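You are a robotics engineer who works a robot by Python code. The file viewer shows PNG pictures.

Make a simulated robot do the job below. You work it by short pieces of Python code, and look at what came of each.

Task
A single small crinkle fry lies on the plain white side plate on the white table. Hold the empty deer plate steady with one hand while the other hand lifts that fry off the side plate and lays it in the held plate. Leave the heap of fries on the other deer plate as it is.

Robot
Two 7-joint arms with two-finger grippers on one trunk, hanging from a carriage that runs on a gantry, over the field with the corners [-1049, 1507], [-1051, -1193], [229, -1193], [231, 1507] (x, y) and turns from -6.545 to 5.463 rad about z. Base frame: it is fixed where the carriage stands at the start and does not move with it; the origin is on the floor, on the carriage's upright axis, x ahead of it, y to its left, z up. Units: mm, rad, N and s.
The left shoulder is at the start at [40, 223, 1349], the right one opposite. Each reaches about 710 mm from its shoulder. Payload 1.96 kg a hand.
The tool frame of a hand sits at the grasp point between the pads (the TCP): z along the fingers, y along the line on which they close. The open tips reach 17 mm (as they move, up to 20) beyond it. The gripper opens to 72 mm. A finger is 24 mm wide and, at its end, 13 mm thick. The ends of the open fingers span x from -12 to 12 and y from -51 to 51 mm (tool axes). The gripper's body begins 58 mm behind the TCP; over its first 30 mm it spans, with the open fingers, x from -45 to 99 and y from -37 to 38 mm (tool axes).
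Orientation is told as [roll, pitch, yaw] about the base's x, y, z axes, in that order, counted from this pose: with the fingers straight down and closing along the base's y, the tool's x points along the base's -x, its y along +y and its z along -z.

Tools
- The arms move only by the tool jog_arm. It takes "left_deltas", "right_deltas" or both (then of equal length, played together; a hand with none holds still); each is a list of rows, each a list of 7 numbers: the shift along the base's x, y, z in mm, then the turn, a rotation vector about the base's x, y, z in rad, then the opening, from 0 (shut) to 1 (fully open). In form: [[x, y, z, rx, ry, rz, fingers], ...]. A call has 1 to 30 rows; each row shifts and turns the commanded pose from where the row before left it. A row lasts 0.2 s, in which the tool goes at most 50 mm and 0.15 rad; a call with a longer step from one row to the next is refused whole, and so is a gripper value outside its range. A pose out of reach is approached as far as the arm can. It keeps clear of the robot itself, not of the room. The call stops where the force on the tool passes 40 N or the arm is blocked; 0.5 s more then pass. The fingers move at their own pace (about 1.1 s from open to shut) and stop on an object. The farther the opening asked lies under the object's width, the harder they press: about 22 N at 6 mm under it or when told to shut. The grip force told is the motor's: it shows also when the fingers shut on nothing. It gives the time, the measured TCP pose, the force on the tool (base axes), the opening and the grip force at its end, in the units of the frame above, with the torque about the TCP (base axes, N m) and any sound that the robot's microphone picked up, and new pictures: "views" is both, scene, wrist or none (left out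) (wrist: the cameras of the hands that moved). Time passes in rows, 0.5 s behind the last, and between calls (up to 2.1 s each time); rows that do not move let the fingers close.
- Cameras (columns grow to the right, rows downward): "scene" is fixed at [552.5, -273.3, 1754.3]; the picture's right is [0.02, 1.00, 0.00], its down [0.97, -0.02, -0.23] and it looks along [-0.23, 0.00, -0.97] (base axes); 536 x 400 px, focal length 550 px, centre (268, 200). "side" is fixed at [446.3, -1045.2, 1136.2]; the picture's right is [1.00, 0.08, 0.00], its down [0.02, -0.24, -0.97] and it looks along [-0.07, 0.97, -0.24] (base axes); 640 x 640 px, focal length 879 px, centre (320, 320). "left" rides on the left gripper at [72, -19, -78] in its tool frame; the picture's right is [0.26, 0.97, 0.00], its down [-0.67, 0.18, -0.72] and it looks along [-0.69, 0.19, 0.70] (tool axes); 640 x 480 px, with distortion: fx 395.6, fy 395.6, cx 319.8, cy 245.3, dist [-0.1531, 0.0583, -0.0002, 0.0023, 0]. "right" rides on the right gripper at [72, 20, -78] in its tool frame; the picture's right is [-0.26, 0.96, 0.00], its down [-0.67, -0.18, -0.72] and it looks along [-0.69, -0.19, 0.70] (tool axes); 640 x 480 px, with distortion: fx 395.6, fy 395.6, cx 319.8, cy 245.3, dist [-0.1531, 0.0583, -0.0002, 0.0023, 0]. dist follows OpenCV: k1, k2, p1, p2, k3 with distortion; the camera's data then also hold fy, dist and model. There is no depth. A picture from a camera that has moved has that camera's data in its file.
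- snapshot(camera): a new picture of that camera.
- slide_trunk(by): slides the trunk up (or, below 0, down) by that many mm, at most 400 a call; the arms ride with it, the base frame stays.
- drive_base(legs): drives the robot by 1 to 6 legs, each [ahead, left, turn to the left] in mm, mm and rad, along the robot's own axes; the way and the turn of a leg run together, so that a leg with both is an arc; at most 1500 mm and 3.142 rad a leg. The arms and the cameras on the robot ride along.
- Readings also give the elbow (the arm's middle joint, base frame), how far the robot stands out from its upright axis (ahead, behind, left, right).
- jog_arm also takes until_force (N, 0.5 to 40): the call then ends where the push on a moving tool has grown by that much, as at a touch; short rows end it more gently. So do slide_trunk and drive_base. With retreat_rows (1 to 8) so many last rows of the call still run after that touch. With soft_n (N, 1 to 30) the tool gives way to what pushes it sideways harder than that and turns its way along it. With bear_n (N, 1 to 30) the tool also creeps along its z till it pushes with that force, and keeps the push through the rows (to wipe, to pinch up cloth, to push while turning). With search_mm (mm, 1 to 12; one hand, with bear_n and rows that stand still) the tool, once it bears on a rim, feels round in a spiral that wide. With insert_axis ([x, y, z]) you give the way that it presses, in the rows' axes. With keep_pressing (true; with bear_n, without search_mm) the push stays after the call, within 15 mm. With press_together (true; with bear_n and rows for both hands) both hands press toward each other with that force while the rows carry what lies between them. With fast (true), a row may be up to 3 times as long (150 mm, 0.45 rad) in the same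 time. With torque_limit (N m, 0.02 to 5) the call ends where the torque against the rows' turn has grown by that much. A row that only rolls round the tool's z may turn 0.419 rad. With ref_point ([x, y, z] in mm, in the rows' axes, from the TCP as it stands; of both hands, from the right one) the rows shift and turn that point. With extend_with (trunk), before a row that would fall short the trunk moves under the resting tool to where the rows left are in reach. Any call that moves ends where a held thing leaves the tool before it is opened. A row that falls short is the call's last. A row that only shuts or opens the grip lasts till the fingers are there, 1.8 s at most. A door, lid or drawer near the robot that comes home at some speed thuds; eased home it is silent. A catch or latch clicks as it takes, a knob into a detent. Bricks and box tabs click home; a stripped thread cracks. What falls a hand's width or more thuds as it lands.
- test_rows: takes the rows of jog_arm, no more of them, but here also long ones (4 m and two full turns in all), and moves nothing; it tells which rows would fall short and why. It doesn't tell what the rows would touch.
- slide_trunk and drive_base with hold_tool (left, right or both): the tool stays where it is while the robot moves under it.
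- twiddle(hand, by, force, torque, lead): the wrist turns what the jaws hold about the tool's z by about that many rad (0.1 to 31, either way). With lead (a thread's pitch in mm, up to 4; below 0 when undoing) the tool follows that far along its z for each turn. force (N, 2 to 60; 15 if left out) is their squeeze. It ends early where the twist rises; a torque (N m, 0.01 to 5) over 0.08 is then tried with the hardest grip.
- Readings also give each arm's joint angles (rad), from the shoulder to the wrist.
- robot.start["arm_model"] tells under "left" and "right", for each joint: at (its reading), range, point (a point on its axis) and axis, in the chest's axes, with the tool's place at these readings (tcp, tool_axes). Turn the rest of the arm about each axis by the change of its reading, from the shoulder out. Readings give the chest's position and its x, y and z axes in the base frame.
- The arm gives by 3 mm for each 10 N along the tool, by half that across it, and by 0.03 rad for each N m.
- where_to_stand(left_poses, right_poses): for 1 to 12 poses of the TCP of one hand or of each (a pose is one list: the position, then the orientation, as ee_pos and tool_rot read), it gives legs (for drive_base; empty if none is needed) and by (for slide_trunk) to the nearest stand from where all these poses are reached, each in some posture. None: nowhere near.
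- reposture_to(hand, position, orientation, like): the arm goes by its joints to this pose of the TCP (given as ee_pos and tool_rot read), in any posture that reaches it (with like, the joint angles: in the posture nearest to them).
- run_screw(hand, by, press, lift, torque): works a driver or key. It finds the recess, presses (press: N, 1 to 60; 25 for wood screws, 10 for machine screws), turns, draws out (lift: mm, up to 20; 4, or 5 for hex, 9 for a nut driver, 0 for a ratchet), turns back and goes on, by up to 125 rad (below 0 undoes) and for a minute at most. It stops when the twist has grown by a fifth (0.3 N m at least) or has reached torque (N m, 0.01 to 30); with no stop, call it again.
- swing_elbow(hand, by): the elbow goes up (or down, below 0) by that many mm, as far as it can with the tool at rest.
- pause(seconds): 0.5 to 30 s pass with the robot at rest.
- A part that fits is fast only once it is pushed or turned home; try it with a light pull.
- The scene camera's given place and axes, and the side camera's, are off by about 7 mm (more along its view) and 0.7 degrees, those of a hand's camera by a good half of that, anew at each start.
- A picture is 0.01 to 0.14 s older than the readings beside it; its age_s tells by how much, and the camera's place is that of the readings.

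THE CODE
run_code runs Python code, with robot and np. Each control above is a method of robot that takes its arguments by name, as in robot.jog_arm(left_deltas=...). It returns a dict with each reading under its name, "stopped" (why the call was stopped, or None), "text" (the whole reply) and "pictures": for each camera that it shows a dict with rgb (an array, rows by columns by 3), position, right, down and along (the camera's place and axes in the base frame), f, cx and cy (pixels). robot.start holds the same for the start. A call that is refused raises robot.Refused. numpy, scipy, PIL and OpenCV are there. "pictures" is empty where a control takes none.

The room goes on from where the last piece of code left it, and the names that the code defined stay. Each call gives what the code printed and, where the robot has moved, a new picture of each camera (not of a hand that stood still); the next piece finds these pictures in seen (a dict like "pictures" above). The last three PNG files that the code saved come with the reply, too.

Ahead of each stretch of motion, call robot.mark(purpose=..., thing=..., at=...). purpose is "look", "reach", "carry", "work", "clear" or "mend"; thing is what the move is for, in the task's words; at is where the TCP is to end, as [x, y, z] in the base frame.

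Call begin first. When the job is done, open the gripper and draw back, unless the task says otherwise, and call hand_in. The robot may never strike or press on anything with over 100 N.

Request:
begin()

```text
The code runs in /workdir/runs/start0.
time: 0.0
left_ee_pos: [310.9, -7.1, 1050.9]
left_tool_rot: [0.0, 0.0, 0.002]
left_contact_force: [0.7, -0.6, -0.4]
left_moment: [0.0, -0.02, -0.01]
left_opening: 72.2
left_grip_force: 0.1
left_joint angles: [1.918, -0.166, 0.922, 1.731, 0.826, -0.236, 0.302]
left_elbow: [284.8, 158.9, 1420.5]
right_ee_pos: [215.1, -298.0, 1068.3]
right_tool_rot: [0.0, 0.0, 0.001]
right_contact_force: [0.0, -0.2, 0.5]
right_moment: [-0.01, 0.03, -0.01]
right_opening: 72.2
right_grip_force: 0.1
right_joint angles: [2.396, 0.258, -0.309, 2.505, -0.026, 0.143, -0.403]
right_elbow: [226.8, -299.5, 1514.4]
trunk travel left (down, up): [-672.0, 168.0]
robot x, y, heading: [-4.2, 1.3, 0.003]
stands out: [356.0, 94.0, 281.0, 359.0]
chest position: [0.1, 0.2, 1348.9]
chest axes: [[1.0, 0.0, 0.0], [0.0, 1.0, 0.0], [0.0, 0.0, 1.0]]
at 0 s; pictures: scene, right, left, side
```

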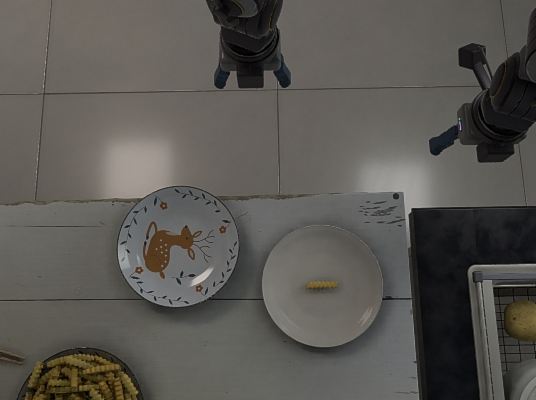

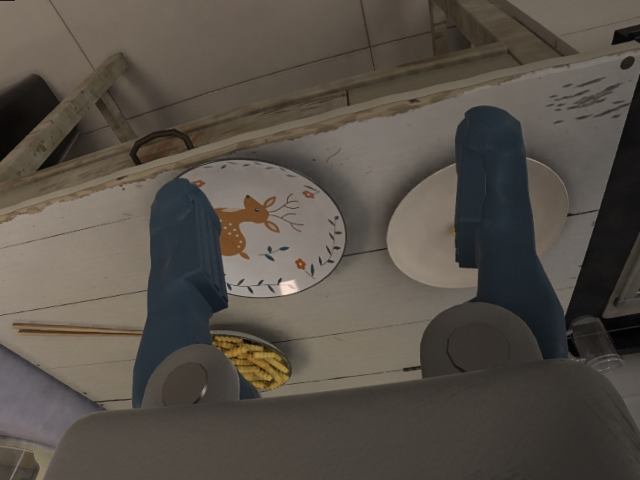

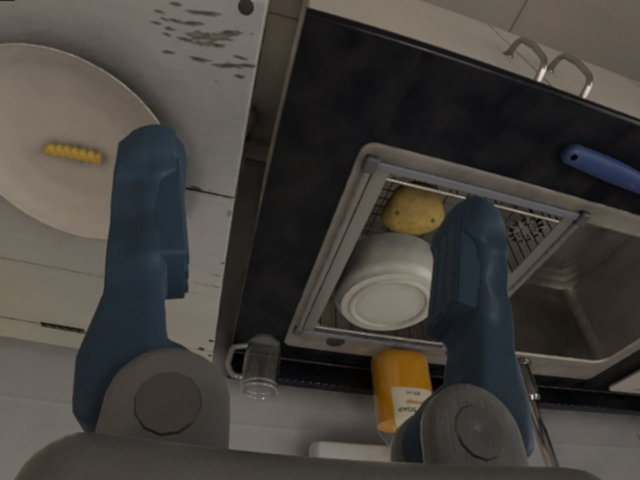

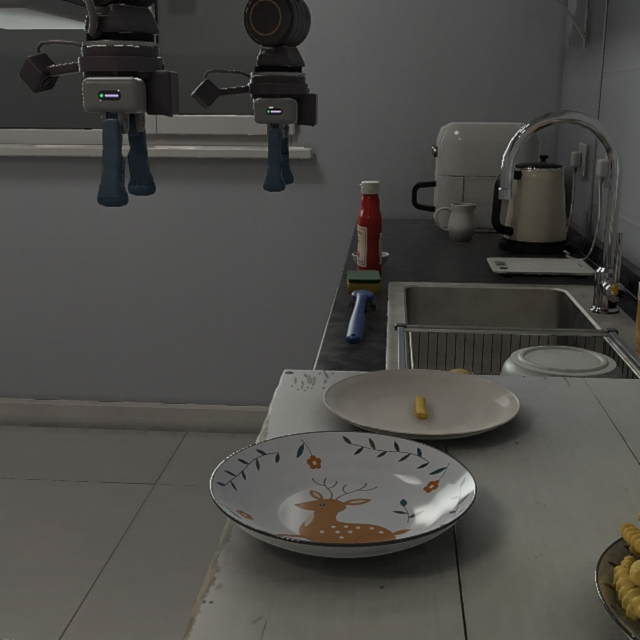

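```python
from PIL import Image
import cv2
print(robot.start.keys())
P0=robot.start['pictures']
for k,v in P0.items():
    print(k,{a:(b if a!='rgb' else b.shape) for a,b in v.items()})
    Image.fromarray(v['rgb']).save(f'{k}0.png')
print(robot.start['arm_model'])
def crop(pic,box,s,name):
    im=Image.fromarray(pic['rgb']).crop(box)
    im=im.resize((im.width*s,im.height*s),Image.BICUBIC); im.save(name)
crop(P0['scene'],(100,170,400,360),4,'a.png')
crop(P0['side'],(190,350,540,580),4,'b.png')
```

```text
dict_keys(['stopped', 'text', 'time', 'left_ee_pos', 'left_tool_rot', 'left_contact_force', 'left_moment', 'left_opening', 'left_grip_force', 'left_joint angles', 'left_elbow', 'right_ee_pos', 'right_tool_rot', 'right_contact_force', 'right_moment', 'right_opening', 'right_grip_force', 'right_joint angles', 'right_elbow', 'trunk travel left (down, up)', 'robot x, y, heading', 'stands out', 'chest position', 'chest axes', 'pictures', 'arm_model'])
scene {'position': array([ 552.5, -273.3, 1754.3]), 'right': array([0.021 , 0.9998, 0.    ]), 'down': array([ 0.9722, -0.0204, -0.2332]), 'along': array([-0.2332,  0.0049, -0.9724]), 'f': 549.5, 'cx': 268.0, 'cy': 200.0, 'age_s': 0.024, 'rgb': (400, 536, 3)}
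right {'position': array([ 144.1, -279.3, 1146.1]), 'right': array([ 2.641e-01,  9.646e-01, -5.000e-04]), 'down': array([ 0.675 , -0.1845,  0.7144]), 'along': array([ 0.6889, -0.189 , -0.6997]), 'f': 395.6, 'cx': 319.8, 'cy': 245.3, 'fy': 395.6, 'dist': array([-0.1531,  0.0583, -0.0002,  0.0023,  0.    ]), 'model': 'radial', 'age_s': 0.042, 'rgb': (480, 640, 3)}
left {'position': array([ 240.2,  -27.5, 1129.9]), 'right': array([-2.601e-01,  9.656e-01, -4.000e-04]), 'down': array([0.6733, 0.1817, 0.7167]), 'along': array([ 0.6921,  0.1862, -0.6974]), 'f': 395.6, 'cx': 319.8, 'cy': 245.3, 'fy': 395.6, 'dist': array([-0.1531,  0.0583, -0.0002,  0.0023,  0.    ]), 'model': 'radial', 'age_s': 0.037, 'rgb': (480, 640, 3)}
side {'position': array([  446.3, -1045.2,  1136.2]), 'right': array([0.9971, 0.0765, 0.    ]), 'down': array([ 0.0187, -0.2437, -0.9697]), 'along': array([-0.0742,  0.9668, -0.2444]), 'f': 879.2, 'cx': 320.0, 'cy': 320.0, 'age_s': 0.034, 'rgb': (640, 640, 3)}
{'left': {'at': [1.91794, -0.16633, 0.92084, 1.73119, 0.82554, -0.23527, 0.30142], 'range': [[-1.15192, 2.96706], [-0.40143, 2.56563], [-2.56563, 2.56563], [0.03491, 2.51327], [-1.46608, 1.46608], [-2.00713, 2.00713], [-3.00197, 3.00197]], 'point': [[40.0, 157.9, 0.0], [40.0, 222.7, 0.0], [112.5, 209.7, 26.2], [283.9, 157.7, 70.4], [296.0, -3.0, -57.7], [311.5, -7.8, -125.2], [311.5, -7.8, -180.2]], 'axis': [[0.0, -1.0, 0.0], [-0.3402, 0.0, 0.9404], [-0.9274, 0.1655, -0.3355], [0.365, 0.5968, -0.7146], [0.9286, -0.2888, 0.2331], [-0.2969, -0.9549, -0.0001], [0.0, -0.0002, 1.0]], 'slides': [False, False, False, False, False, False, False], 'tcp': [311.5, -7.8, -298.2], 'tool_axes': [[-1.0, 0.0, 0.0], [0.0, 1.0, 0.0002], [0.0, 0.0002, -1.0]]}, 'right': {'at': [2.39686, 0.25883, -0.3091, 2.50507, -0.02705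, 0.14329, -0.403], 'range': [[-1.15192, 2.96706], [-0.40143, 2.56563], [-2.56563, 2.56563], [0.03491, 2.51327], [-1.46608, 1.46608], [-2.00713, 2.00713], [-3.00197, 3.00197]], 'point': [[40.0, -157.9, 0.0], [40.0, -222.7, 0.0], [91.2, -242.7, 55.6], [228.7, -297.6, 165.7], [225.0, -302.0, -40.1], [215.9, -298.1, -108.8], [215.9, -298.1, -163.8]], 'axis': [[0.0, -1.0, 0.0], [0.7353, 0.0, -0.6777], [0.6551, -0.256, 0.7108], [0.3889, 0.9209, -0.0268], [-0.9103, 0.3886, 0.1427], [-0.3926, -0.9197, 0.0001], [0.0001, -0.0001, -1.0]], 'slides': [False, False, False, False, False, False, False], 'tcp': [215.9, -298.1, -281.8], 'tool_axes': [[-1.0, 0.0004, -0.0001], [0.0004, 1.0, -0.0001], [0.0001, -0.0001, -1.0]]}}
at 0 s; pictures: side0.png, a.png, b.png
```

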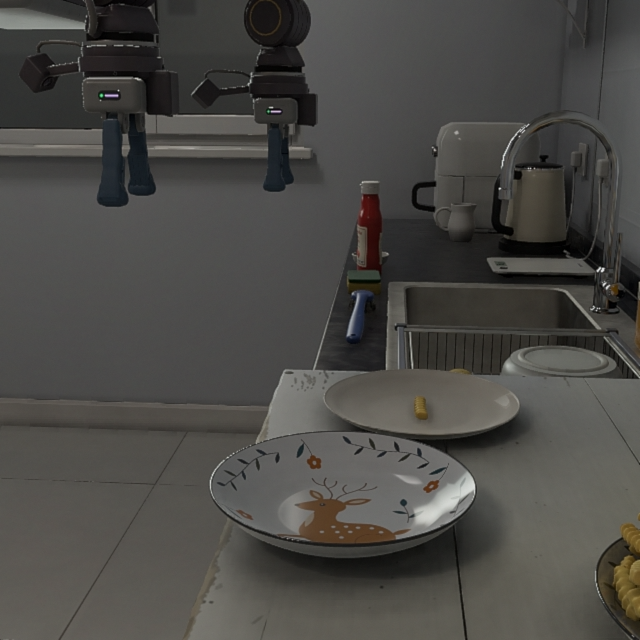

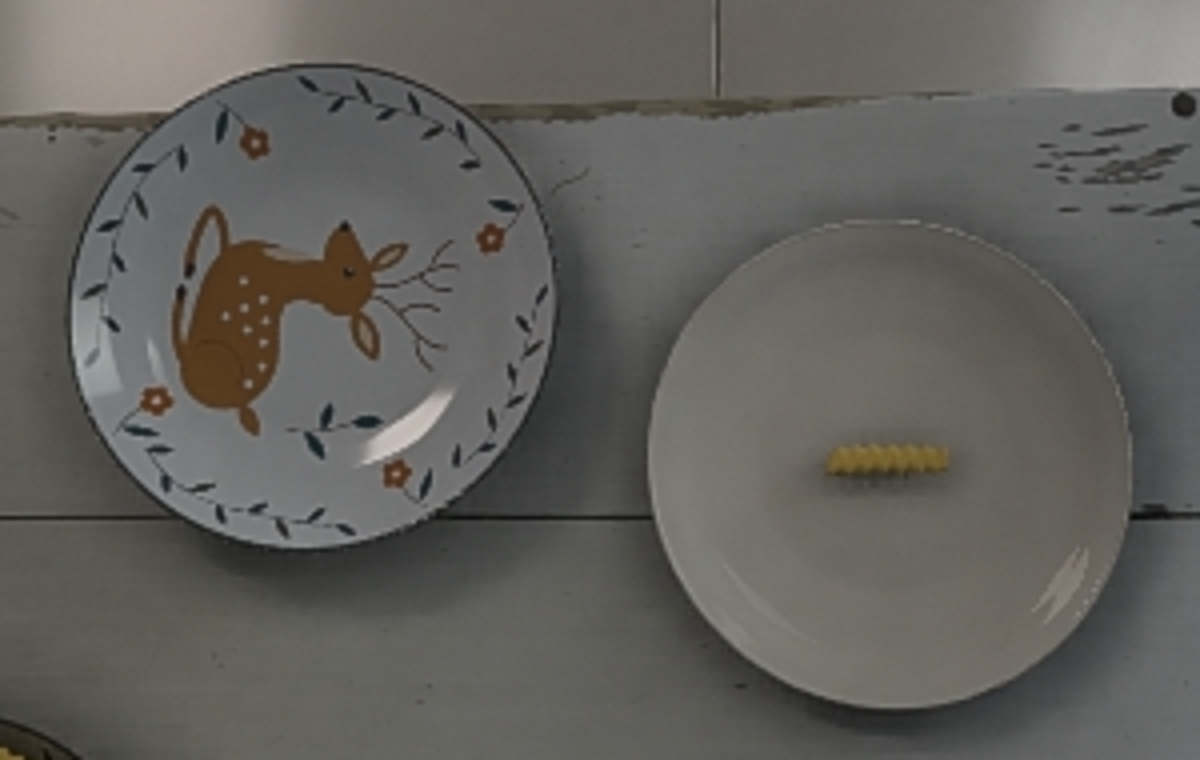

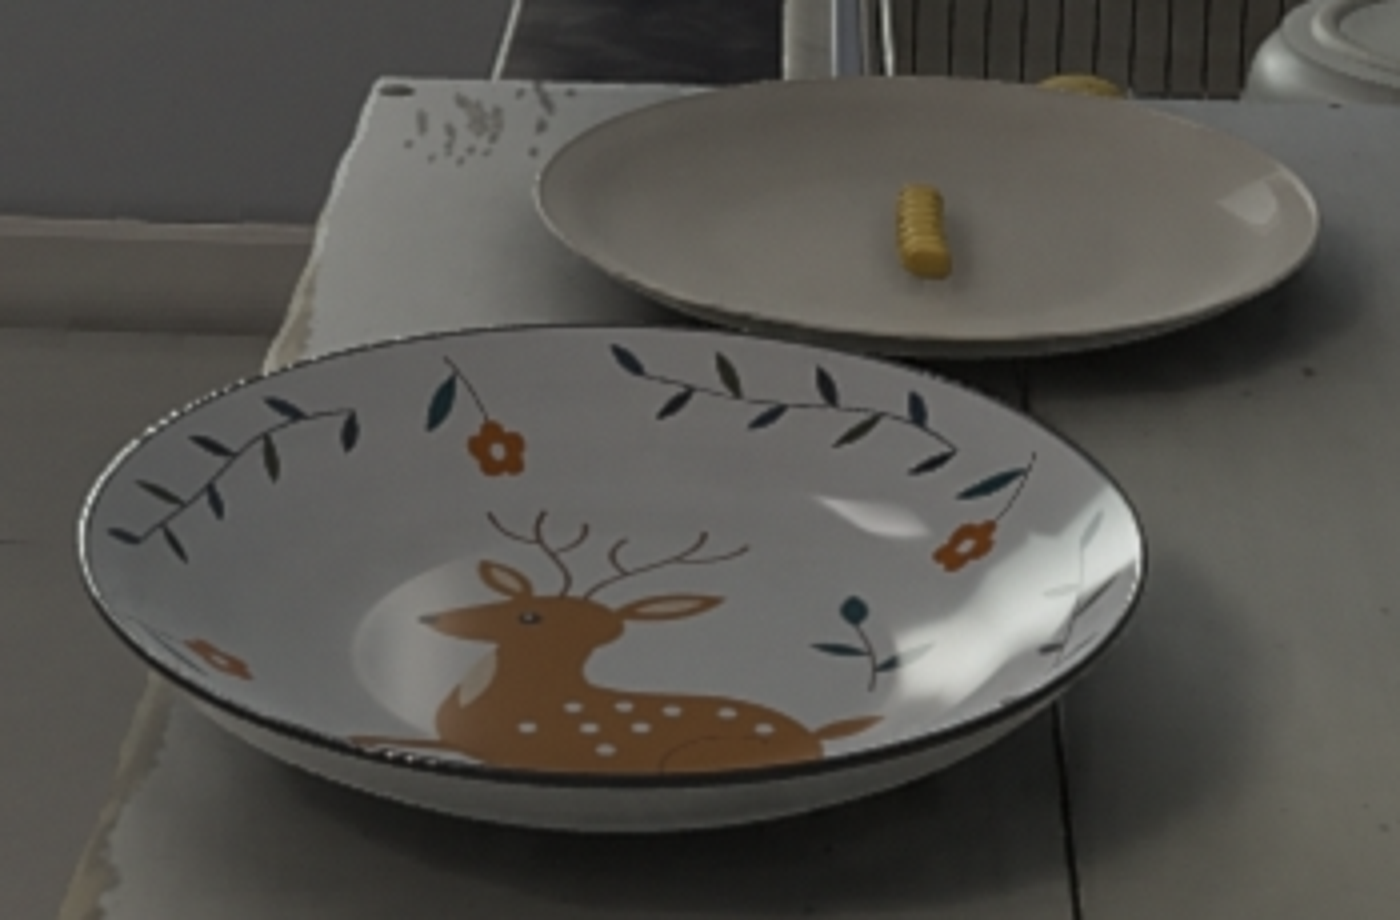

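```python
def ray(p,u,v):
    if 'dist' in p:
        K=np.array([[p['f'],0,p['cx']],[0,p.get('fy',p['f']),p['cy']],[0,0,1.]])
        x,y=cv2.undistortPointsIter(np.array([[[u,v]]],float),K,np.array(p['dist'],float),None,None,(3,100,1e-9))[0,0]
    else:
        x=(u-p['cx'])/p['f']; y=(v-p['cy'])/p['f']
    d=np.array(p['along'])+x*np.array(p['right'])+y*np.array(p['down'])
    return np.array(p['position'],float),d/np.linalg.norm(d)
def proj(p,X):
    X=np.atleast_2d(np.array(X,float))-p['position']
    z=X@p['along']; x=X@p['right']/z; y=X@p['down']/z
    if 'dist' in p:
        k1,k2,p1,p2,k3=p['dist']; r2=x*x+y*y; c=1+k1*r2+k2*r2*r2+k3*r2**3
        x,y=x*c+2*p1*x*y+p2*(r2+2*x*x), y*c+p1*(r2+2*y*y)+2*p2*x*y
    return np.stack([p['cx']+p['f']*x,p['cy']+p['f']*y],1)
def tri(obs):
    A=np.zeros((3,3));b=np.zeros(3);R=[]
    for p,u,v in obs:
        o,d=ray(p,u,v);M=np.eye(3)-np.outer(d,d);A+=M;b+=M@o;R.append((o,M))
    X=np.linalg.solve(A,b)
    return X.round(1),[round(float(np.linalg.norm(M@(X-o))),1) for o,M in R]
def onz(p,u,v,z):
    o,d=ray(p,u,v);return o+d*(z-o[2])/d[2]
crop(P0['right'],(160,140,380,310),6,'a.png')
crop(P0['right'],(380,30,640,300),4,'b.png')
crop(P0['left'],(0,0,280,260),4,'c.png')
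```

```text
at 0 s; pictures: a.png, b.png, c.png
```

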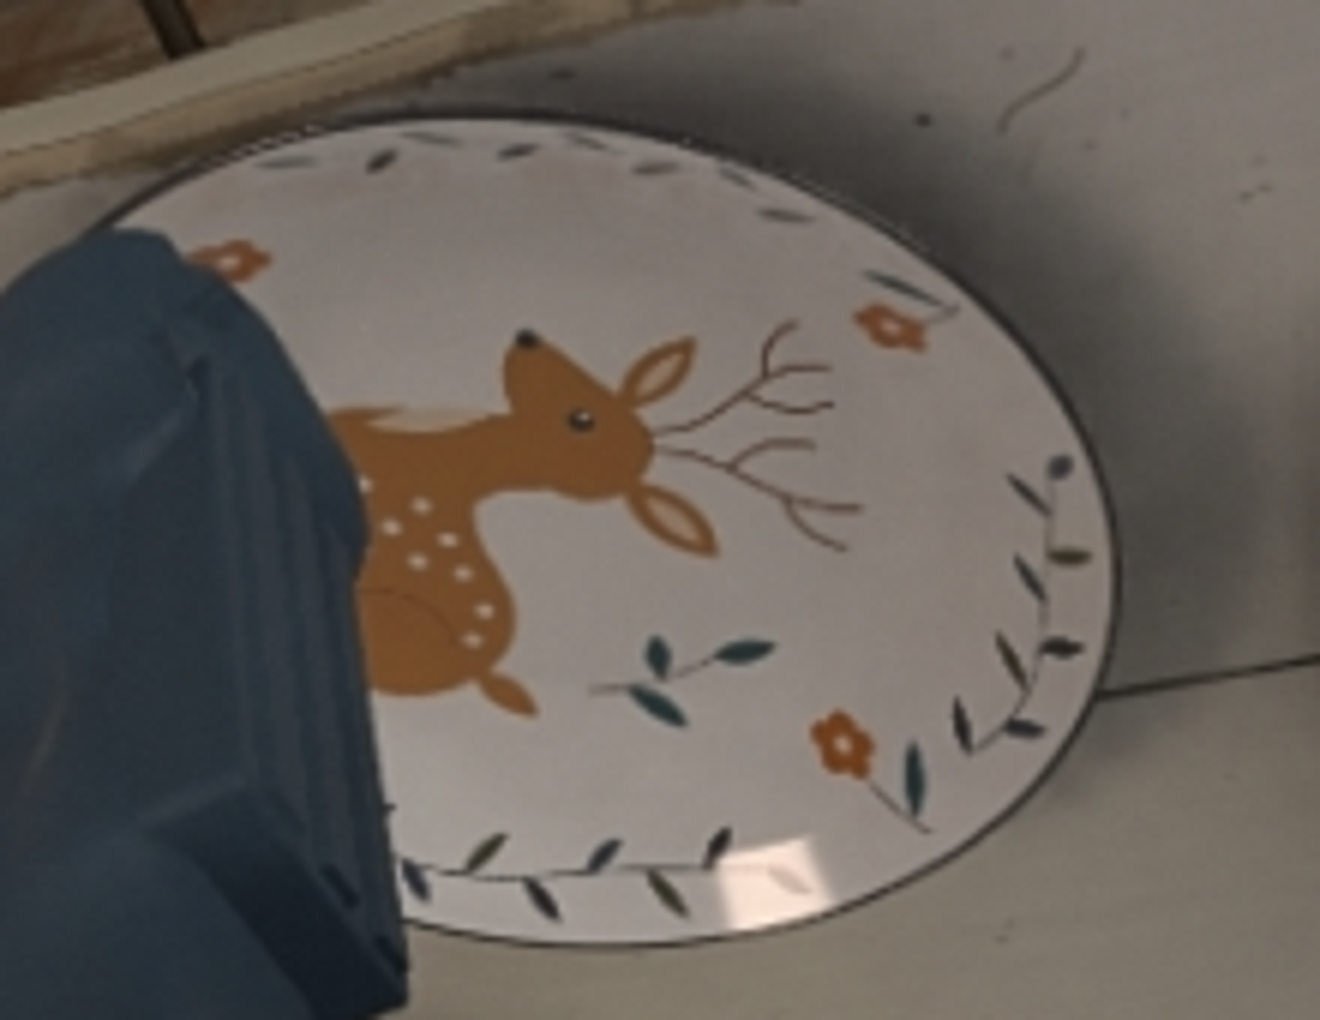

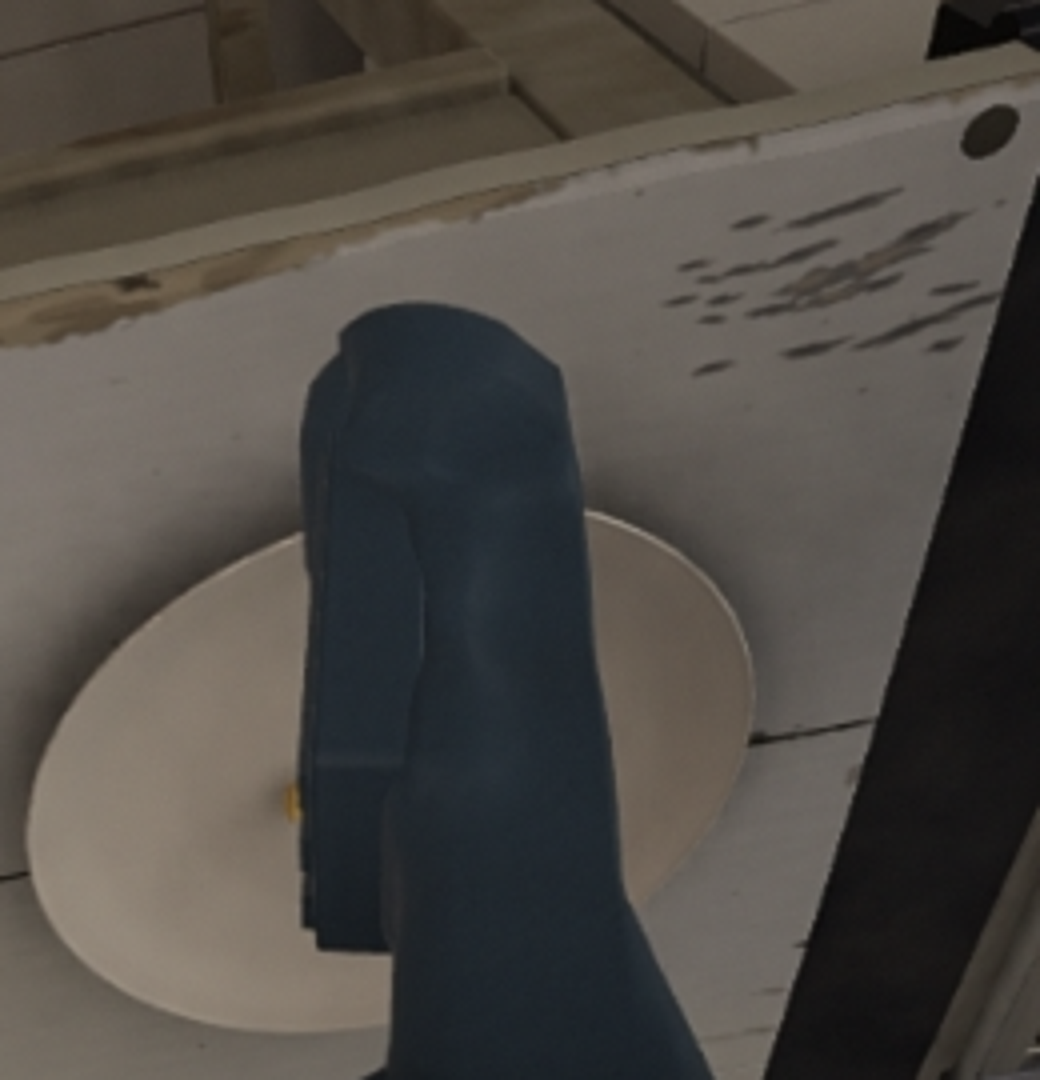

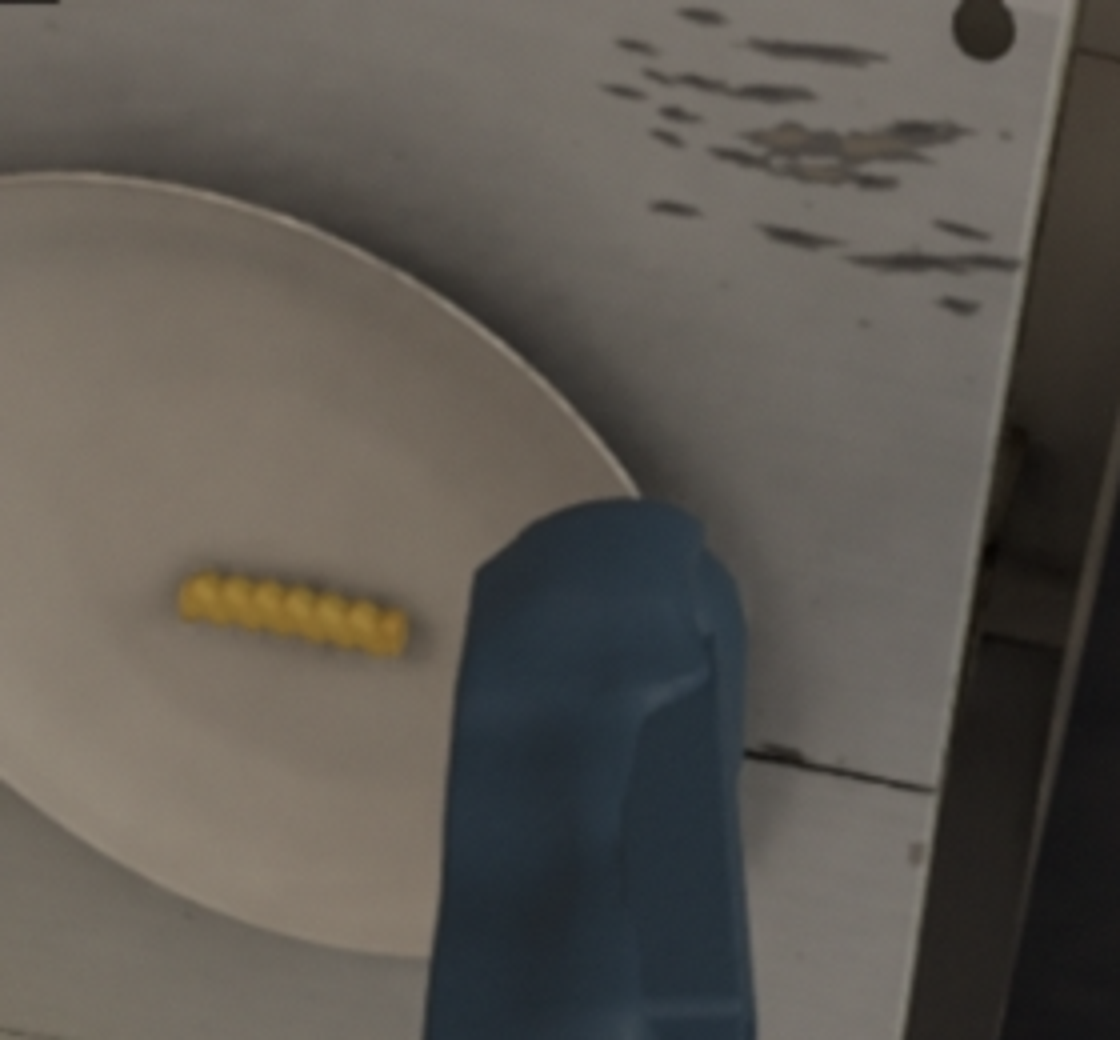

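```python
from scipy.optimize import least_squares
from scipy.spatial.transform import Rotation as Rot
sc=lambda x,y:('scene',100+x/4,170+y/4)
sd=lambda x,y:('side',190+x/4,350+y/4)
r1=lambda x,y:('right',160+x/6,140+y/6)
r2=lambda x,y:('right',380+x/4,30+y/4)
lf=lambda x,y:('left',x/4,y/4)
F={'nail':[sc(1184,104),sd(396,90),r2(990,131),lf(984,29)],
'flA':[sc(490,239),sd(497,450),r1(890,327)],
'flB':[sc(397,474),sd(965,545),r1(843,744)],
'flC':[sc(254,143),sd(220,659),r1(230,262)],
'eye':[sc(349,271),sd(530,618),r1(581,419)],
'nose':[sc(345,226),sd(427,620),r1(526,340)],
'fry':[sc(888,460),sd(923,230),lf(295,613)],
'tail':[sc(256,435),sd(884,717),r1(537,715)],
'scr':[sc(1070,210),r2(712,369),lf(675,209),sd(533,152)],
'leaf':[sc(369,422),sd(853,610),r1(746,652)],
'spot':[sc(248,384),sd(764,729),r1(472,638)],
'lf2':[sc(541,293),sd(627,359),r1(1060,467)],
}
for k,o in F.items(): print(k,tri([(P0[c],u,v) for c,u,v in o]))
crop(P0['side'],(10,0,330,220),4,'a.png')
crop(P0['scene'],(190,0,536,180),4,'b.png')
```

```text
nail (array([326.4, -52.4, 819. ]), [8.1, 6.7, 5.6, 8.1])
flA (array([ 383.3, -351. ,  833.5]), [4.1, 5.1, 6.2])
flB (array([ 481.3, -390.2,  833. ]), [4.4, 4.5, 5.7])
flC (array([ 339.3, -451.8,  834.6]), [3.6, 5.3, 6.1])
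eye (array([ 394.5, -412.1,  825.1]), [4.2, 5.3, 6.1])
nose (array([ 374.6, -414.3,  825.3]), [4.3, 5.0, 6.2])
fry (array([ 479.6, -190.3,  832.5]), [8.4, 5.0, 8.2])
tail (array([ 463.6, -450. ,  826.1]), [4.1, 4.7, 5.3])
scr (array([ 372. , -106. ,  819.4]), [8.8, 5.5, 8.6, 5.9])
leaf (array([ 458.8, -403.3,  824.7]), [4.5, 4.5, 5.8])
spot (array([ 441.4, -454.2,  824.8]), [4.0, 4.8, 5.9])
lf2 (array([ 409.8, -328.8,  846.2]), [4.4, 5.2, 5.8])
at 0 s; pictures: a.png, b.png
```

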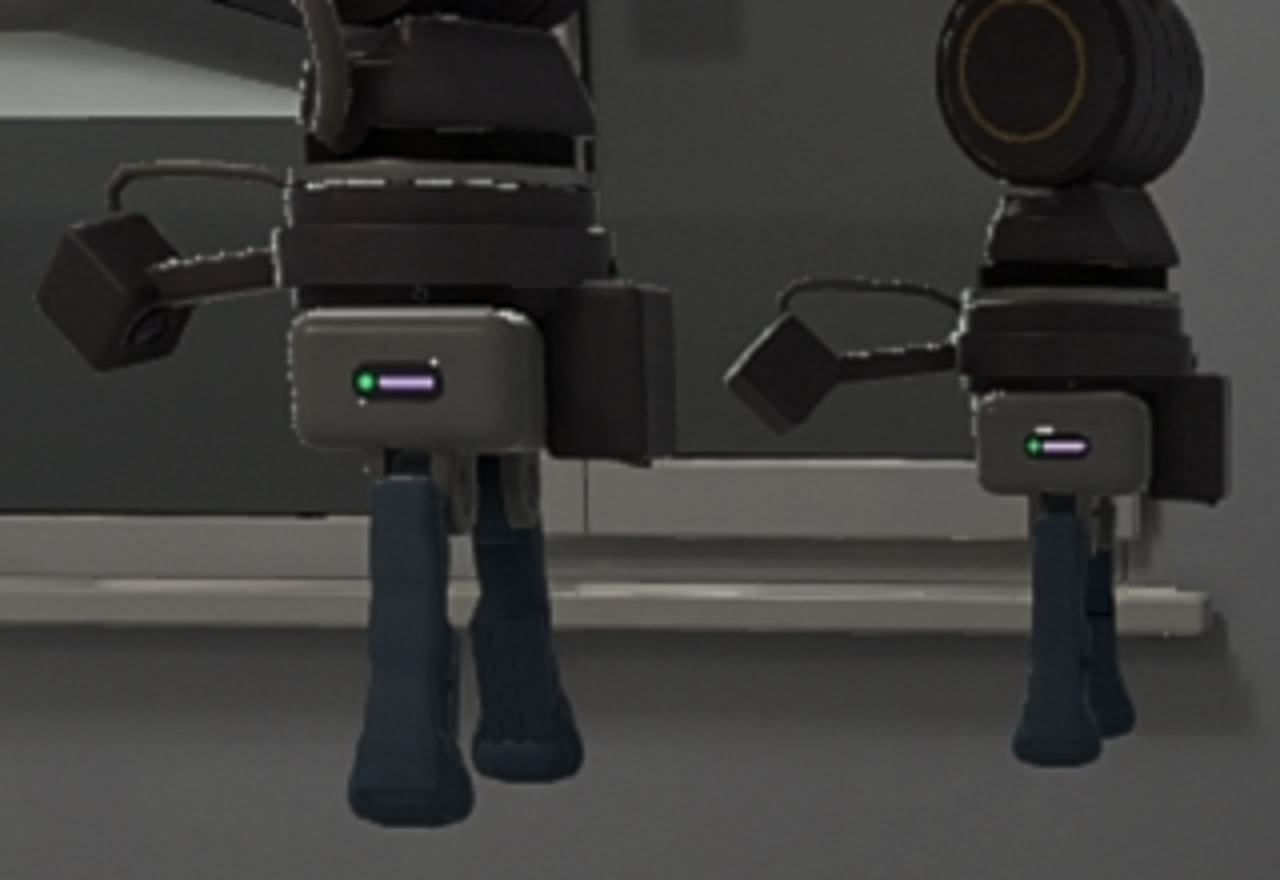

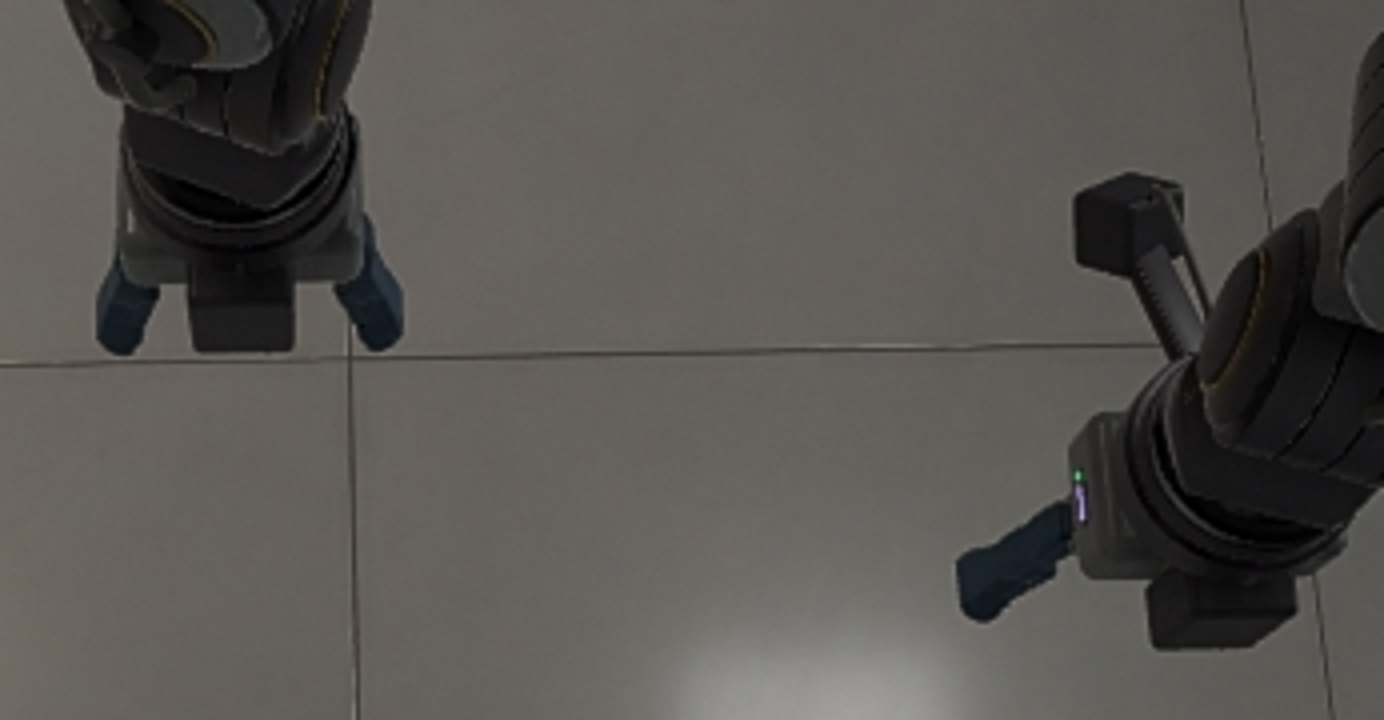

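```python
def adj(p,d):
    q=dict(p);R=Rot.from_rotvec(d[3:6]).as_matrix()
    q['position']=np.array(p['position'])+d[:3]
    for k in('right','down','along'): q[k]=R@np.array(p[k])
    return q
RT=np.array(robot.start['right_ee_pos']);LT=np.array(robot.start['left_ee_pos'])
s2=lambda x,y:('side',10+x/4,y/4); c2=lambda x,y:('scene',190+x/4,y/4)
known=[(s2(411,826),RT+[0,-43,-17],.7),(s2(527,781),RT+[0,43,-17],.7),(s2(1057,767),LT+[0,-43,-17],.7),(s2(1094,737),LT+[0,43,-17],1),
(c2(122,355),RT+[12,-43,-10],1),(c2(381,352),RT+[12,43,-10],1),(c2(982,622),LT+[12,-43,-10],1)]
led=[(s2(366,382),RT),(s2(1033,446),LT),(c2(1078,476),LT)]
cams=['scene','side','right','left'];names=list(F)
X0=np.array([tri([(P0[c],u,v) for c,u,v in F[k]])[0] for k in names])
def res(x):
    C={c:adj(P0[c],x[6*i:6*i+6]) for i,c in enumerate(cams)};r=[]
    for i,c in enumerate(cams):
        s=1 if i<2 else .55
        r+=list(x[6*i:6*i+3]/(5*s))+list(x[6*i+3:6*i+6]/(.008*s))
    X=x[27:].reshape(-1,3)
    for k,Xk in zip(names,X):
        for c,u,v in F[k]: r+=list((proj(C[c],Xk)[0]-[u,v])/(1. if k=='fry' else .4))
    for (c,u,v),Xk,s in known: r+=list((proj(C[c],Xk)[0]-[u,v])/s)
    for (c,u,v),T in led: r+=list((proj(C[c],T+x[24:27])[0]-[u,v])/.5)
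    r.append((X[names.index('nail'),2]-X[names.index('scr'),2])/.3)
    return np.array(r)
x0=np.r_[np.zeros(24),[-8,-38,72],X0.ravel()]
S=least_squares(res,x0,x_scale='jac');x=S.x
C={c:adj(P0[c],x[6*i:6*i+6]) for i,c in enumerate(cams)}
np.set_printoptions(precision=3,suppress=True,linewidth=150)
print(S.cost,x[:24].reshape(4,6),x[24:27])
cov=np.sqrt(np.diag(np.linalg.inv(S.jac.T@S.jac)))
for k,Xk,s in zip(names,x[27:].reshape(-1,3),cov[27:].reshape(-1,3)): print(k,Xk.round(1),s.round(1))
rimD=[sc(68,310),sc(558,310),sc(320,63),sc(305,550),sc(140,135),sc(480,130),sc(150,487),sc(470,490),
 sd(79,540),sd(1145,555),sd(600,325),sd(630,780),sd(250,378),sd(1000,405),sd(250,722),sd(1000,715),
 r1(470,113),r1(1118,580),r1(620,946),r1(120,212),r1(900,250),r1(980,840)]
rimW=[sc(647,460),sc(1132,470),sc(885,220),sc(895,711),sd(534,195),sd(1320,220),sd(900,76),sd(950,343),r2(27,840),r2(755,690),r2(290,1032),r2(200,582),lf(80,172),lf(500,345),lf(400,955),lf(100,855)]
def fitrim(pts,x0,C=C):
    f=lambda q:[np.linalg.norm(onz(C[c],u,v,q[2])[:2]-q[:2])-q[3] for c,u,v in pts]
    s=least_squares(f,x0);return s.x,s.fun
print(fitrim(rimD,[410,-425,850,100]));print(fitrim(rimW,[480,-190,840,100]))
zt=x[27:].reshape(-1,3)[0,2]
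for u,v in[(100,199),(230,196),(400,192)]: print(onz(C['scene'],u,v,zt))
zf=x[27:].reshape(-1,3)[names.index('fry'),2]
for c,u,v in[sc(826,462),sc(950,459),sc(888,445),sc(888,476),lf(180,597),lf(408,634),lf(297,586),lf(292,637)]: print(c,onz(C[c],u,v,zf))
```

```text
13.701062056624783 [[-0.65  -5.199 -0.826 -0.006 -0.     0.002]
 [-3.275 -6.003  3.693 -0.003 -0.     0.003]
 [ 3.552 -1.445  2.829  0.    -0.001 -0.002]
 [ 2.036  3.32  -2.771  0.004  0.     0.001]] [ -6.653 -36.392  71.905]
nail [325.9 -55.4 819.6] [0.9 1.4 1. ]
flA [ 382.6 -357.3  836.8] [1.  1.1 1.2]
flB [ 480.2 -396.   836.6] [1.2 1.2 1.4]
flC [ 339.4 -458.2  837.2] [1.1 1.2 1.2]
eye [ 394.2 -418.3  828.1] [1.1 1.2 1.3]
nose [ 374.3 -420.7  828.2] [1.1 1.2 1.3]
fry [ 478.4 -192.8  830. ] [1.2 1.5 1.5]
tail [ 463.  -455.8  829.3] [1.3 1.3 1.5]
scr [ 371.6 -108.9  819.6] [0.9 1.3 1. ]
leaf [ 457.9 -409.3  828.1] [1.2 1.2 1.4]
spot [ 440.8 -460.1  828.1] [1.2 1.3 1.4]
lf2 [ 409.  -335.1  849.6] [1.  1.1 1.2]
(array([ 410.344, -429.61 ,  854.84 ,  101.005]), array([-0.483,  0.828,  0.366,  0.172,  1.619, -1.831, -2.474,  1.363, -0.262,  0.201, -0.128, -0.335,  1.269, -1.391,  1.276,  0.53 , -0.238,
        0.51 , -0.007, -0.563, -1.625,  1.205]))
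(array([ 478.777, -193.13 ,  839.574,  100.35 ]), array([-0.964, -0.097,  0.09 , -0.278,  0.126, -1.948,  0.089,  1.625, -1.366,  0.81 , -1.4  ,  0.225,  0.378, -1.125,  1.294,  2.54 ]))
[ 320.663 -573.671  819.616]
[ 319.814 -345.932  819.616]
[318.565 -48.143 819.616]
scene [ 478.499 -218.142  830.032]
scene [ 478.248 -166.5    830.032]
scene [ 471.969 -192.055  830.032]
scene [ 484.757 -192.586  830.032]
left [ 480.503 -220.148  830.032]
left [ 478.626 -166.512  830.032]
left [ 471.052 -191.333  830.032]
left [ 485.921 -194.806  830.032]
at 0 s; pictures: none, as the robot has not moved
```

```python
R0=np.diag([-1.,1,-1])
def rpy2R(r): return Rot.from_euler('xyz',r).as_matrix()@R0
def R2rpy(R): return Rot.from_matrix(R@R0).as_euler('xyz')
def rimR(az,sl,side):
    d=np.array([np.cos(az),np.sin(az),0]); z=d*np.cos(sl)+np.array([0,0,-np.sin(sl)])
    xx=side*np.array([-d[1],d[0],0]); return np.stack([xx,np.cross(z,xx),z],1)
for side in(-1,1):
  for yaw in(-np.pi/2,np.pi/2):
    Rg=rimR(0,np.radians(38),side); o=list(R2rpy(Rg))
    G=np.array([311,-430,853.])
    r=robot.where_to_stand(left_poses=[[478,-193,846,0,0,yaw],[478,-193,930,0,0,yaw],[412,-428,930,0,0,yaw],[412,-428,849,0,0,yaw]],right_poses=[list(G)+o,list(G-70*Rg[:,2])+o])
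    print(side,yaw,np.round(o,2),r['text'])
AM=robot.start['arm_model']
def fk(h,q,full=False):
    m=AM[h];R=np.eye(3);t=np.zeros(3);pts=[]
    for i in range(7):
        a=np.array(m['axis'][i]);p=np.array(m['point'][i]);pts.append(R@p+t)
        Ri=Rot.from_rotvec(a/np.linalg.norm(a)*(q[i]-m['at'][i])).as_matrix()
        t=t+R@(p-Ri@p);R=R@Ri
    out=(R@np.array(m['tcp'])+t,R@np.array(m['tool_axes']).T)
    return out+(np.array(pts),) if full else out
im=P0['right']['rgb'].copy();im=cv2.resize(im,None,fx=2,fy=2,interpolation=cv2.INTER_CUBIC)
im=np.clip(im.astype(float)*1.6,0,255).astype(np.uint8)
for sy in(-1,1):
  for xx in(-8,8):
    for zz in range(-30,21,10):
        u,v=proj(P0['right'],RT+R0@[xx,36*sy,zz])[0];cv2.circle(im,(int(2*u),int(2*v)),3,(255,0,0) if zz else (0,255,0),-1)
Image.fromarray(im).save('a.png')
```

```text
-1 -1.5707963267948966 [-0.91  0.    1.57] legs: [[226.5, -374.9, 0.0]]
by: -100.0
-1 1.5707963267948966 [-0.91  0.    1.57] legs: [[226.5, -374.9, 0.0]]
by: -100.0
1 -1.5707963267948966 [ 0.91  0.   -1.57] legs: [[150.0, -300.0, 0.0], [0.0, 0.0, -0.262]]
by: -100.0
1 1.5707963267948966 [ 0.91  0.   -1.57] legs: [[150.0, -300.0, 0.0], [0.0, 0.0, -0.262]]
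by: -100.0
at 0 s; pictures: scene, side, a.png
```

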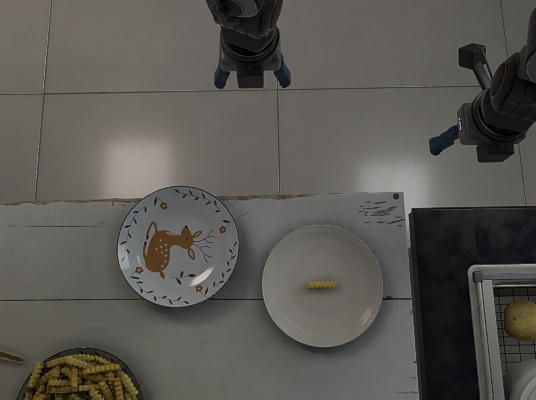

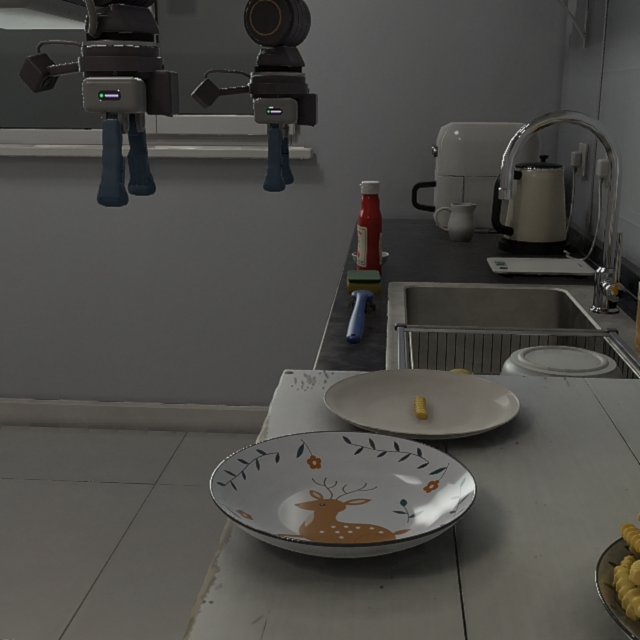

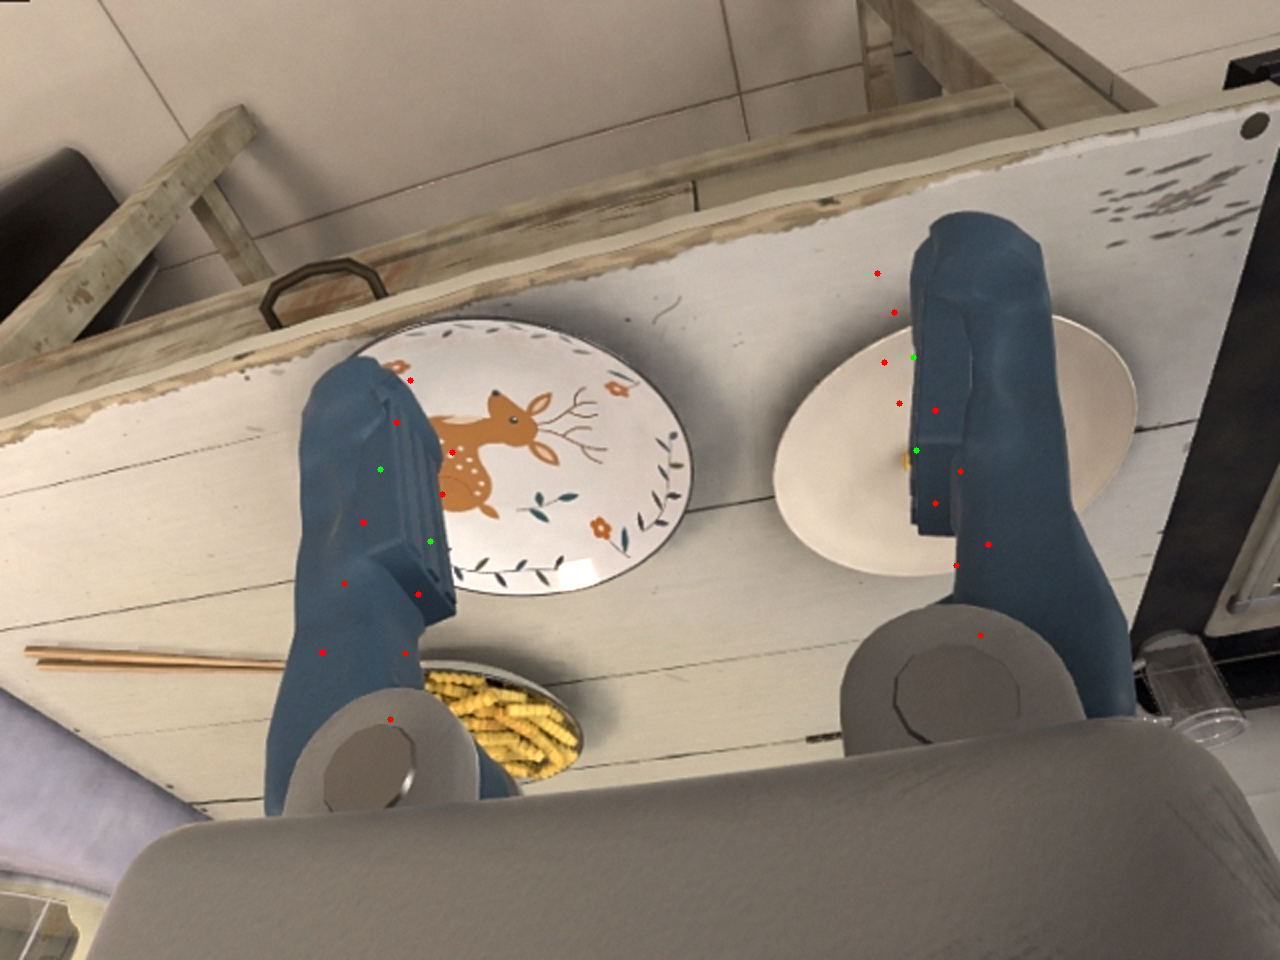

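```python
import time
def rodr(a,t):
    K=np.array([[0,-a[2],a[1]],[a[2],0,-a[0]],[-a[1],a[0],0]]);return np.eye(3)+np.sin(t)*K+(1-np.cos(t))*K@K
AX={h:np.array(AM[h]['axis'])/np.linalg.norm(AM[h]['axis'],axis=1)[:,None] for h in AM};PT={h:np.array(AM[h]['point']) for h in AM};RG={h:np.array(AM[h]['range']) for h in AM}
def fkj(h,q):
    m=AM[h];R=np.eye(3);t=np.zeros(3);ps=[];ax=[]
    for i in range(7):
        p=PT[h][i];ps.append(R@p+t);ax.append(R@AX[h][i])
        Ri=rodr(AX[h][i],q[i]-m['at'][i]);t=t+R@(p-Ri@p);R=R@Ri
    p=R@np.array(m['tcp'])+t;ps=np.array(ps);ax=np.array(ax)
    return p,R@np.array(m['tool_axes']).T,np.vstack([np.cross(ax,p-ps).T/300,ax.T]),ps
def ik(h,p,R,q,n=25):
    q=np.array(q,float);lo,hi=RG[h].T
    for it in range(n):
        pp,RR,J,ps=fkj(h,q);e=np.r_[(p-pp)/300,Rot.from_matrix(R@RR.T).as_rotvec()]
        Jp=J.T@np.linalg.inv(J@J.T+1e-3*np.eye(6))
        g=np.exp(-(q-lo)/.25)-np.exp(-(hi-q)/.25)
        dq=Jp@e+((np.eye(7)-Jp@J)@g*.3 if it<n-4 else 0)
        q=np.clip(q+dq*min(1,.3/max(1e-9,np.abs(dq).max())),lo,hi)
    return q,np.linalg.norm(e)*300,min((q-lo).min(),(hi-q).min()),ps
def follow(h,B,poses,q=None,N=6):
    Rb=rodr([0,0,1],B[3]);q=np.array(AM[h]['at']) if q is None else q;out=[]
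    for p,R in poses:
        p=Rb.T@(np.array(p)-B[:3]);R=Rb.T@R;p0,Ra,_,_=fkj(h,q);rv=Rot.from_matrix(R@Ra.T).as_rotvec()
        for s in np.linspace(0,1,N+1)[1:]: q,e,m,ps=ik(h,p0+(p-p0)*s,Rot.from_rotvec(rv*s).as_matrix()@Ra,q,25 if s==1 else 7)
        out.append((q,e,m,Rb@ps[3]+B[:3]));N=2
    return out
RL=rpy2R([0,0,-np.pi/2]);t0=time.time();rows=[]
for bx in(0,60,120):
 for by in(-260,-340,-420):
  for bz in(1249,1180,1110):
    B=np.array([bx,by,bz,0.])
    L=follow('left',B,[([478,-193,930],RL),([478,-193,846],RL),([412,-425,849],RL)])
    s=f'{B[:3]} L {[(round(o[2],2) if o[1]<2 else -1) for o in L]}'
    for az in(0,.35):
     for side in(-1,1):
      Rg=rimR(az,np.radians(38),side);G=np.array([410-99*np.cos(az),-430-99*np.sin(az),853.])
      Rr=follow('right',B,[(G-60*Rg[:,2],Rg),(G,Rg)])
      s+=f' R{az},{side} {[(round(o[2],2) if o[1]<2 else -1) for o in Rr]}'
    print(s.replace('np.float64',''))
print(time.time()-t0)
```

```text
[   0. -260. 1249.] L [(0.21), (0.12), -1] R0,-1 [-1, -1] R0,1 [(0.27), (0.45)] R0.35,-1 [(0.22), -1] R0.35,1 [(0.28), (0.51)]
[   0. -260. 1180.] L [(0.25), (0.21), -1] R0,-1 [-1, -1] R0,1 [-1, (0.23)] R0.35,-1 [-1, -1] R0.35,1 [-1, (0.22)]
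[   0. -260. 1110.] L [(0.26), (0.25), -1] R0,-1 [-1, -1] R0,1 [-1, -1] R0.35,-1 [-1, -1] R0.35,1 [-1, -1]
[   0. -340. 1249.] L [(0.41), (0.36), -1] R0,-1 [-1, -1] R0,1 [(0.23), (0.46)] R0.35,-1 [-1, -1] R0.35,1 [(0.28), (0.52)]
[   0. -340. 1180.] L [(0.44), (0.42), -1] R0,-1 [-1, -1] R0,1 [(0.1), (0.31)] R0.35,-1 [-1, (0.13)] R0.35,1 [-1, (0.24)]
[   0. -340. 1110.] L [(0.44), (0.45), -1] R0,-1 [-1, -1] R0,1 [-1, -1] R0.35,-1 [-1, -1] R0.35,1 [-1, (0.0)]
[   0. -420. 1249.] L [(0.56), (0.52), (0.07)] R0,-1 [-1, (0.0)] R0,1 [-1, (0.41)] R0.35,-1 [-1, (0.25)] R0.35,1 [(0.34), (0.64)]
[   0. -420. 1180.] L [(0.58), (0.57), (0.16)] R0,-1 [-1, -1] R0,1 [-1, -1] R0.35,-1 [-1, (0.38)] R0.35,1 [(0.1), (0.34)]
[   0. -420. 1110.] L [(0.58), (0.6), (0.19)] R0,-1 [-1, -1] R0,1 [-1, -1] R0.35,-1 [-1, (0.02)] R0.35,1 [-1, (0.03)]
[  60. -260. 1249.] L [(0.36), (0.32), -1] R0,-1 [-1, -1] R0,1 [(0.21), (0.37)] R0.35,-1 [(0.03), (0.24)] R0.35,1 [(0.18), (0.34)]
[  60. -260. 1180.] L [(0.39), (0.37), -1] R0,-1 [-1, -1] R0,1 [-1, -1] R0.35,-1 [-1, -1] R0.35,1 [-1, (0.09)]
[  60. -260. 1110.] L [(0.41), (0.4), -1] R0,-1 [-1, -1] R0,1 [-1, -1] R0.35,-1 [-1, -1] R0.35,1 [-1, -1]
[  60. -340. 1249.] L [(0.53), (0.51), -1] R0,-1 [-1, -1] R0,1 [(0.31), (0.35)] R0.35,-1 [-1, -1] R0.35,1 [(0.2), (0.42)]
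[  60. -340. 1180.] L [(0.57), (0.55), -1] R0,-1 [-1, -1] R0,1 [-1, (0.14)] R0.35,-1 [-1, -1] R0.35,1 [-1, (0.12)]
[  60. -340. 1110.] L [(0.59), (0.59), (0.0)] R0,-1 [-1, -1] R0,1 [-1, -1] R0.35,-1 [-1, -1] R0.35,1 [-1, -1]
[  60. -420. 1249.] L [(0.68), (0.65), (0.21)] R0,-1 [-1, -1] R0,1 [(0.02), (0.24)] R0.35,-1 [-1, -1] R0.35,1 [(0.31), (0.54)]
[  60. -420. 1180.] L [(0.72), (0.7), (0.25)] R0,-1 [-1, -1] R0,1 [-1, -1] R0.35,-1 [-1, -1] R0.35,1 [(0.02), (0.26)]
[  60. -420. 1110.] L [(0.58), (0.74), (0.28)] R0,-1 [-1, -1] R0,1 [-1, -1] R0.35,-1 [-1, -1] R0.35,1 [-1, (0.0)]
[ 120. -260. 1249.] L [(0.44), (0.42), -1] R0,-1 [-1, -1] R0,1 [(0.06), (0.04)] R0.35,-1 [-1, (0.06)] R0.35,1 [(0.18), (0.33)]
[ 120. -260. 1180.] L [(0.47), (0.45), -1] R0,-1 [-1, -1] R0,1 [-1, (0.02)] R0.35,-1 [-1, -1] R0.35,1 [-1, (0.03)]
[ 120. -260. 1110.] L [(0.51), (0.48), -1] R0,-1 [-1, -1] R0,1 [-1, -1] R0.35,-1 [-1, -1] R0.35,1 [-1, -1]
[ 120. -340. 1249.] L [(0.62), (0.6), (0.0)] R0,-1 [-1, -1] R0,1 [(0.28), (0.33)] R0.35,-1 [-1, -1] R0.35,1 [(0.19), (0.37)]
[ 120. -340. 1180.] L [(0.54), (0.64), (0.02)] R0,-1 [-1, -1] R0,1 [(0.06), (0.2)] R0.35,-1 [-1, -1] R0.35,1 [-1, (0.05)]
[ 120. -340. 1110.] L [(0.51), (0.57), (0.04)] R0,-1 [-1, -1] R0,1 [-1, -1] R0.35,-1 [-1, -1] R0.35,1 [-1, -1]
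[ 120. -420. 1249.] L [(0.6), (0.75), (0.26)] R0,-1 [-1, -1] R0,1 [-1, (0.08)] R0.35,-1 [-1, -1] R0.35,1 [(0.29), (0.48)]
[ 120. -420. 1180.] L [(0.5), (0.64), (0.27)] R0,-1 [-1, -1] R0,1 [-1, -1] R0.35,-1 [-1, -1] R0.35,1 [(0.01), (0.2)]
[ 120. -420. 1110.] L [(0.46), (0.52), (0.3)] R0,-1 [-1, -1] R0,1 [-1, -1] R0.35,-1 [-1, -1] R0.35,1 [-1, -1]
2.8374056816101074
at 0 s; pictures: none, as the robot has not moved
```

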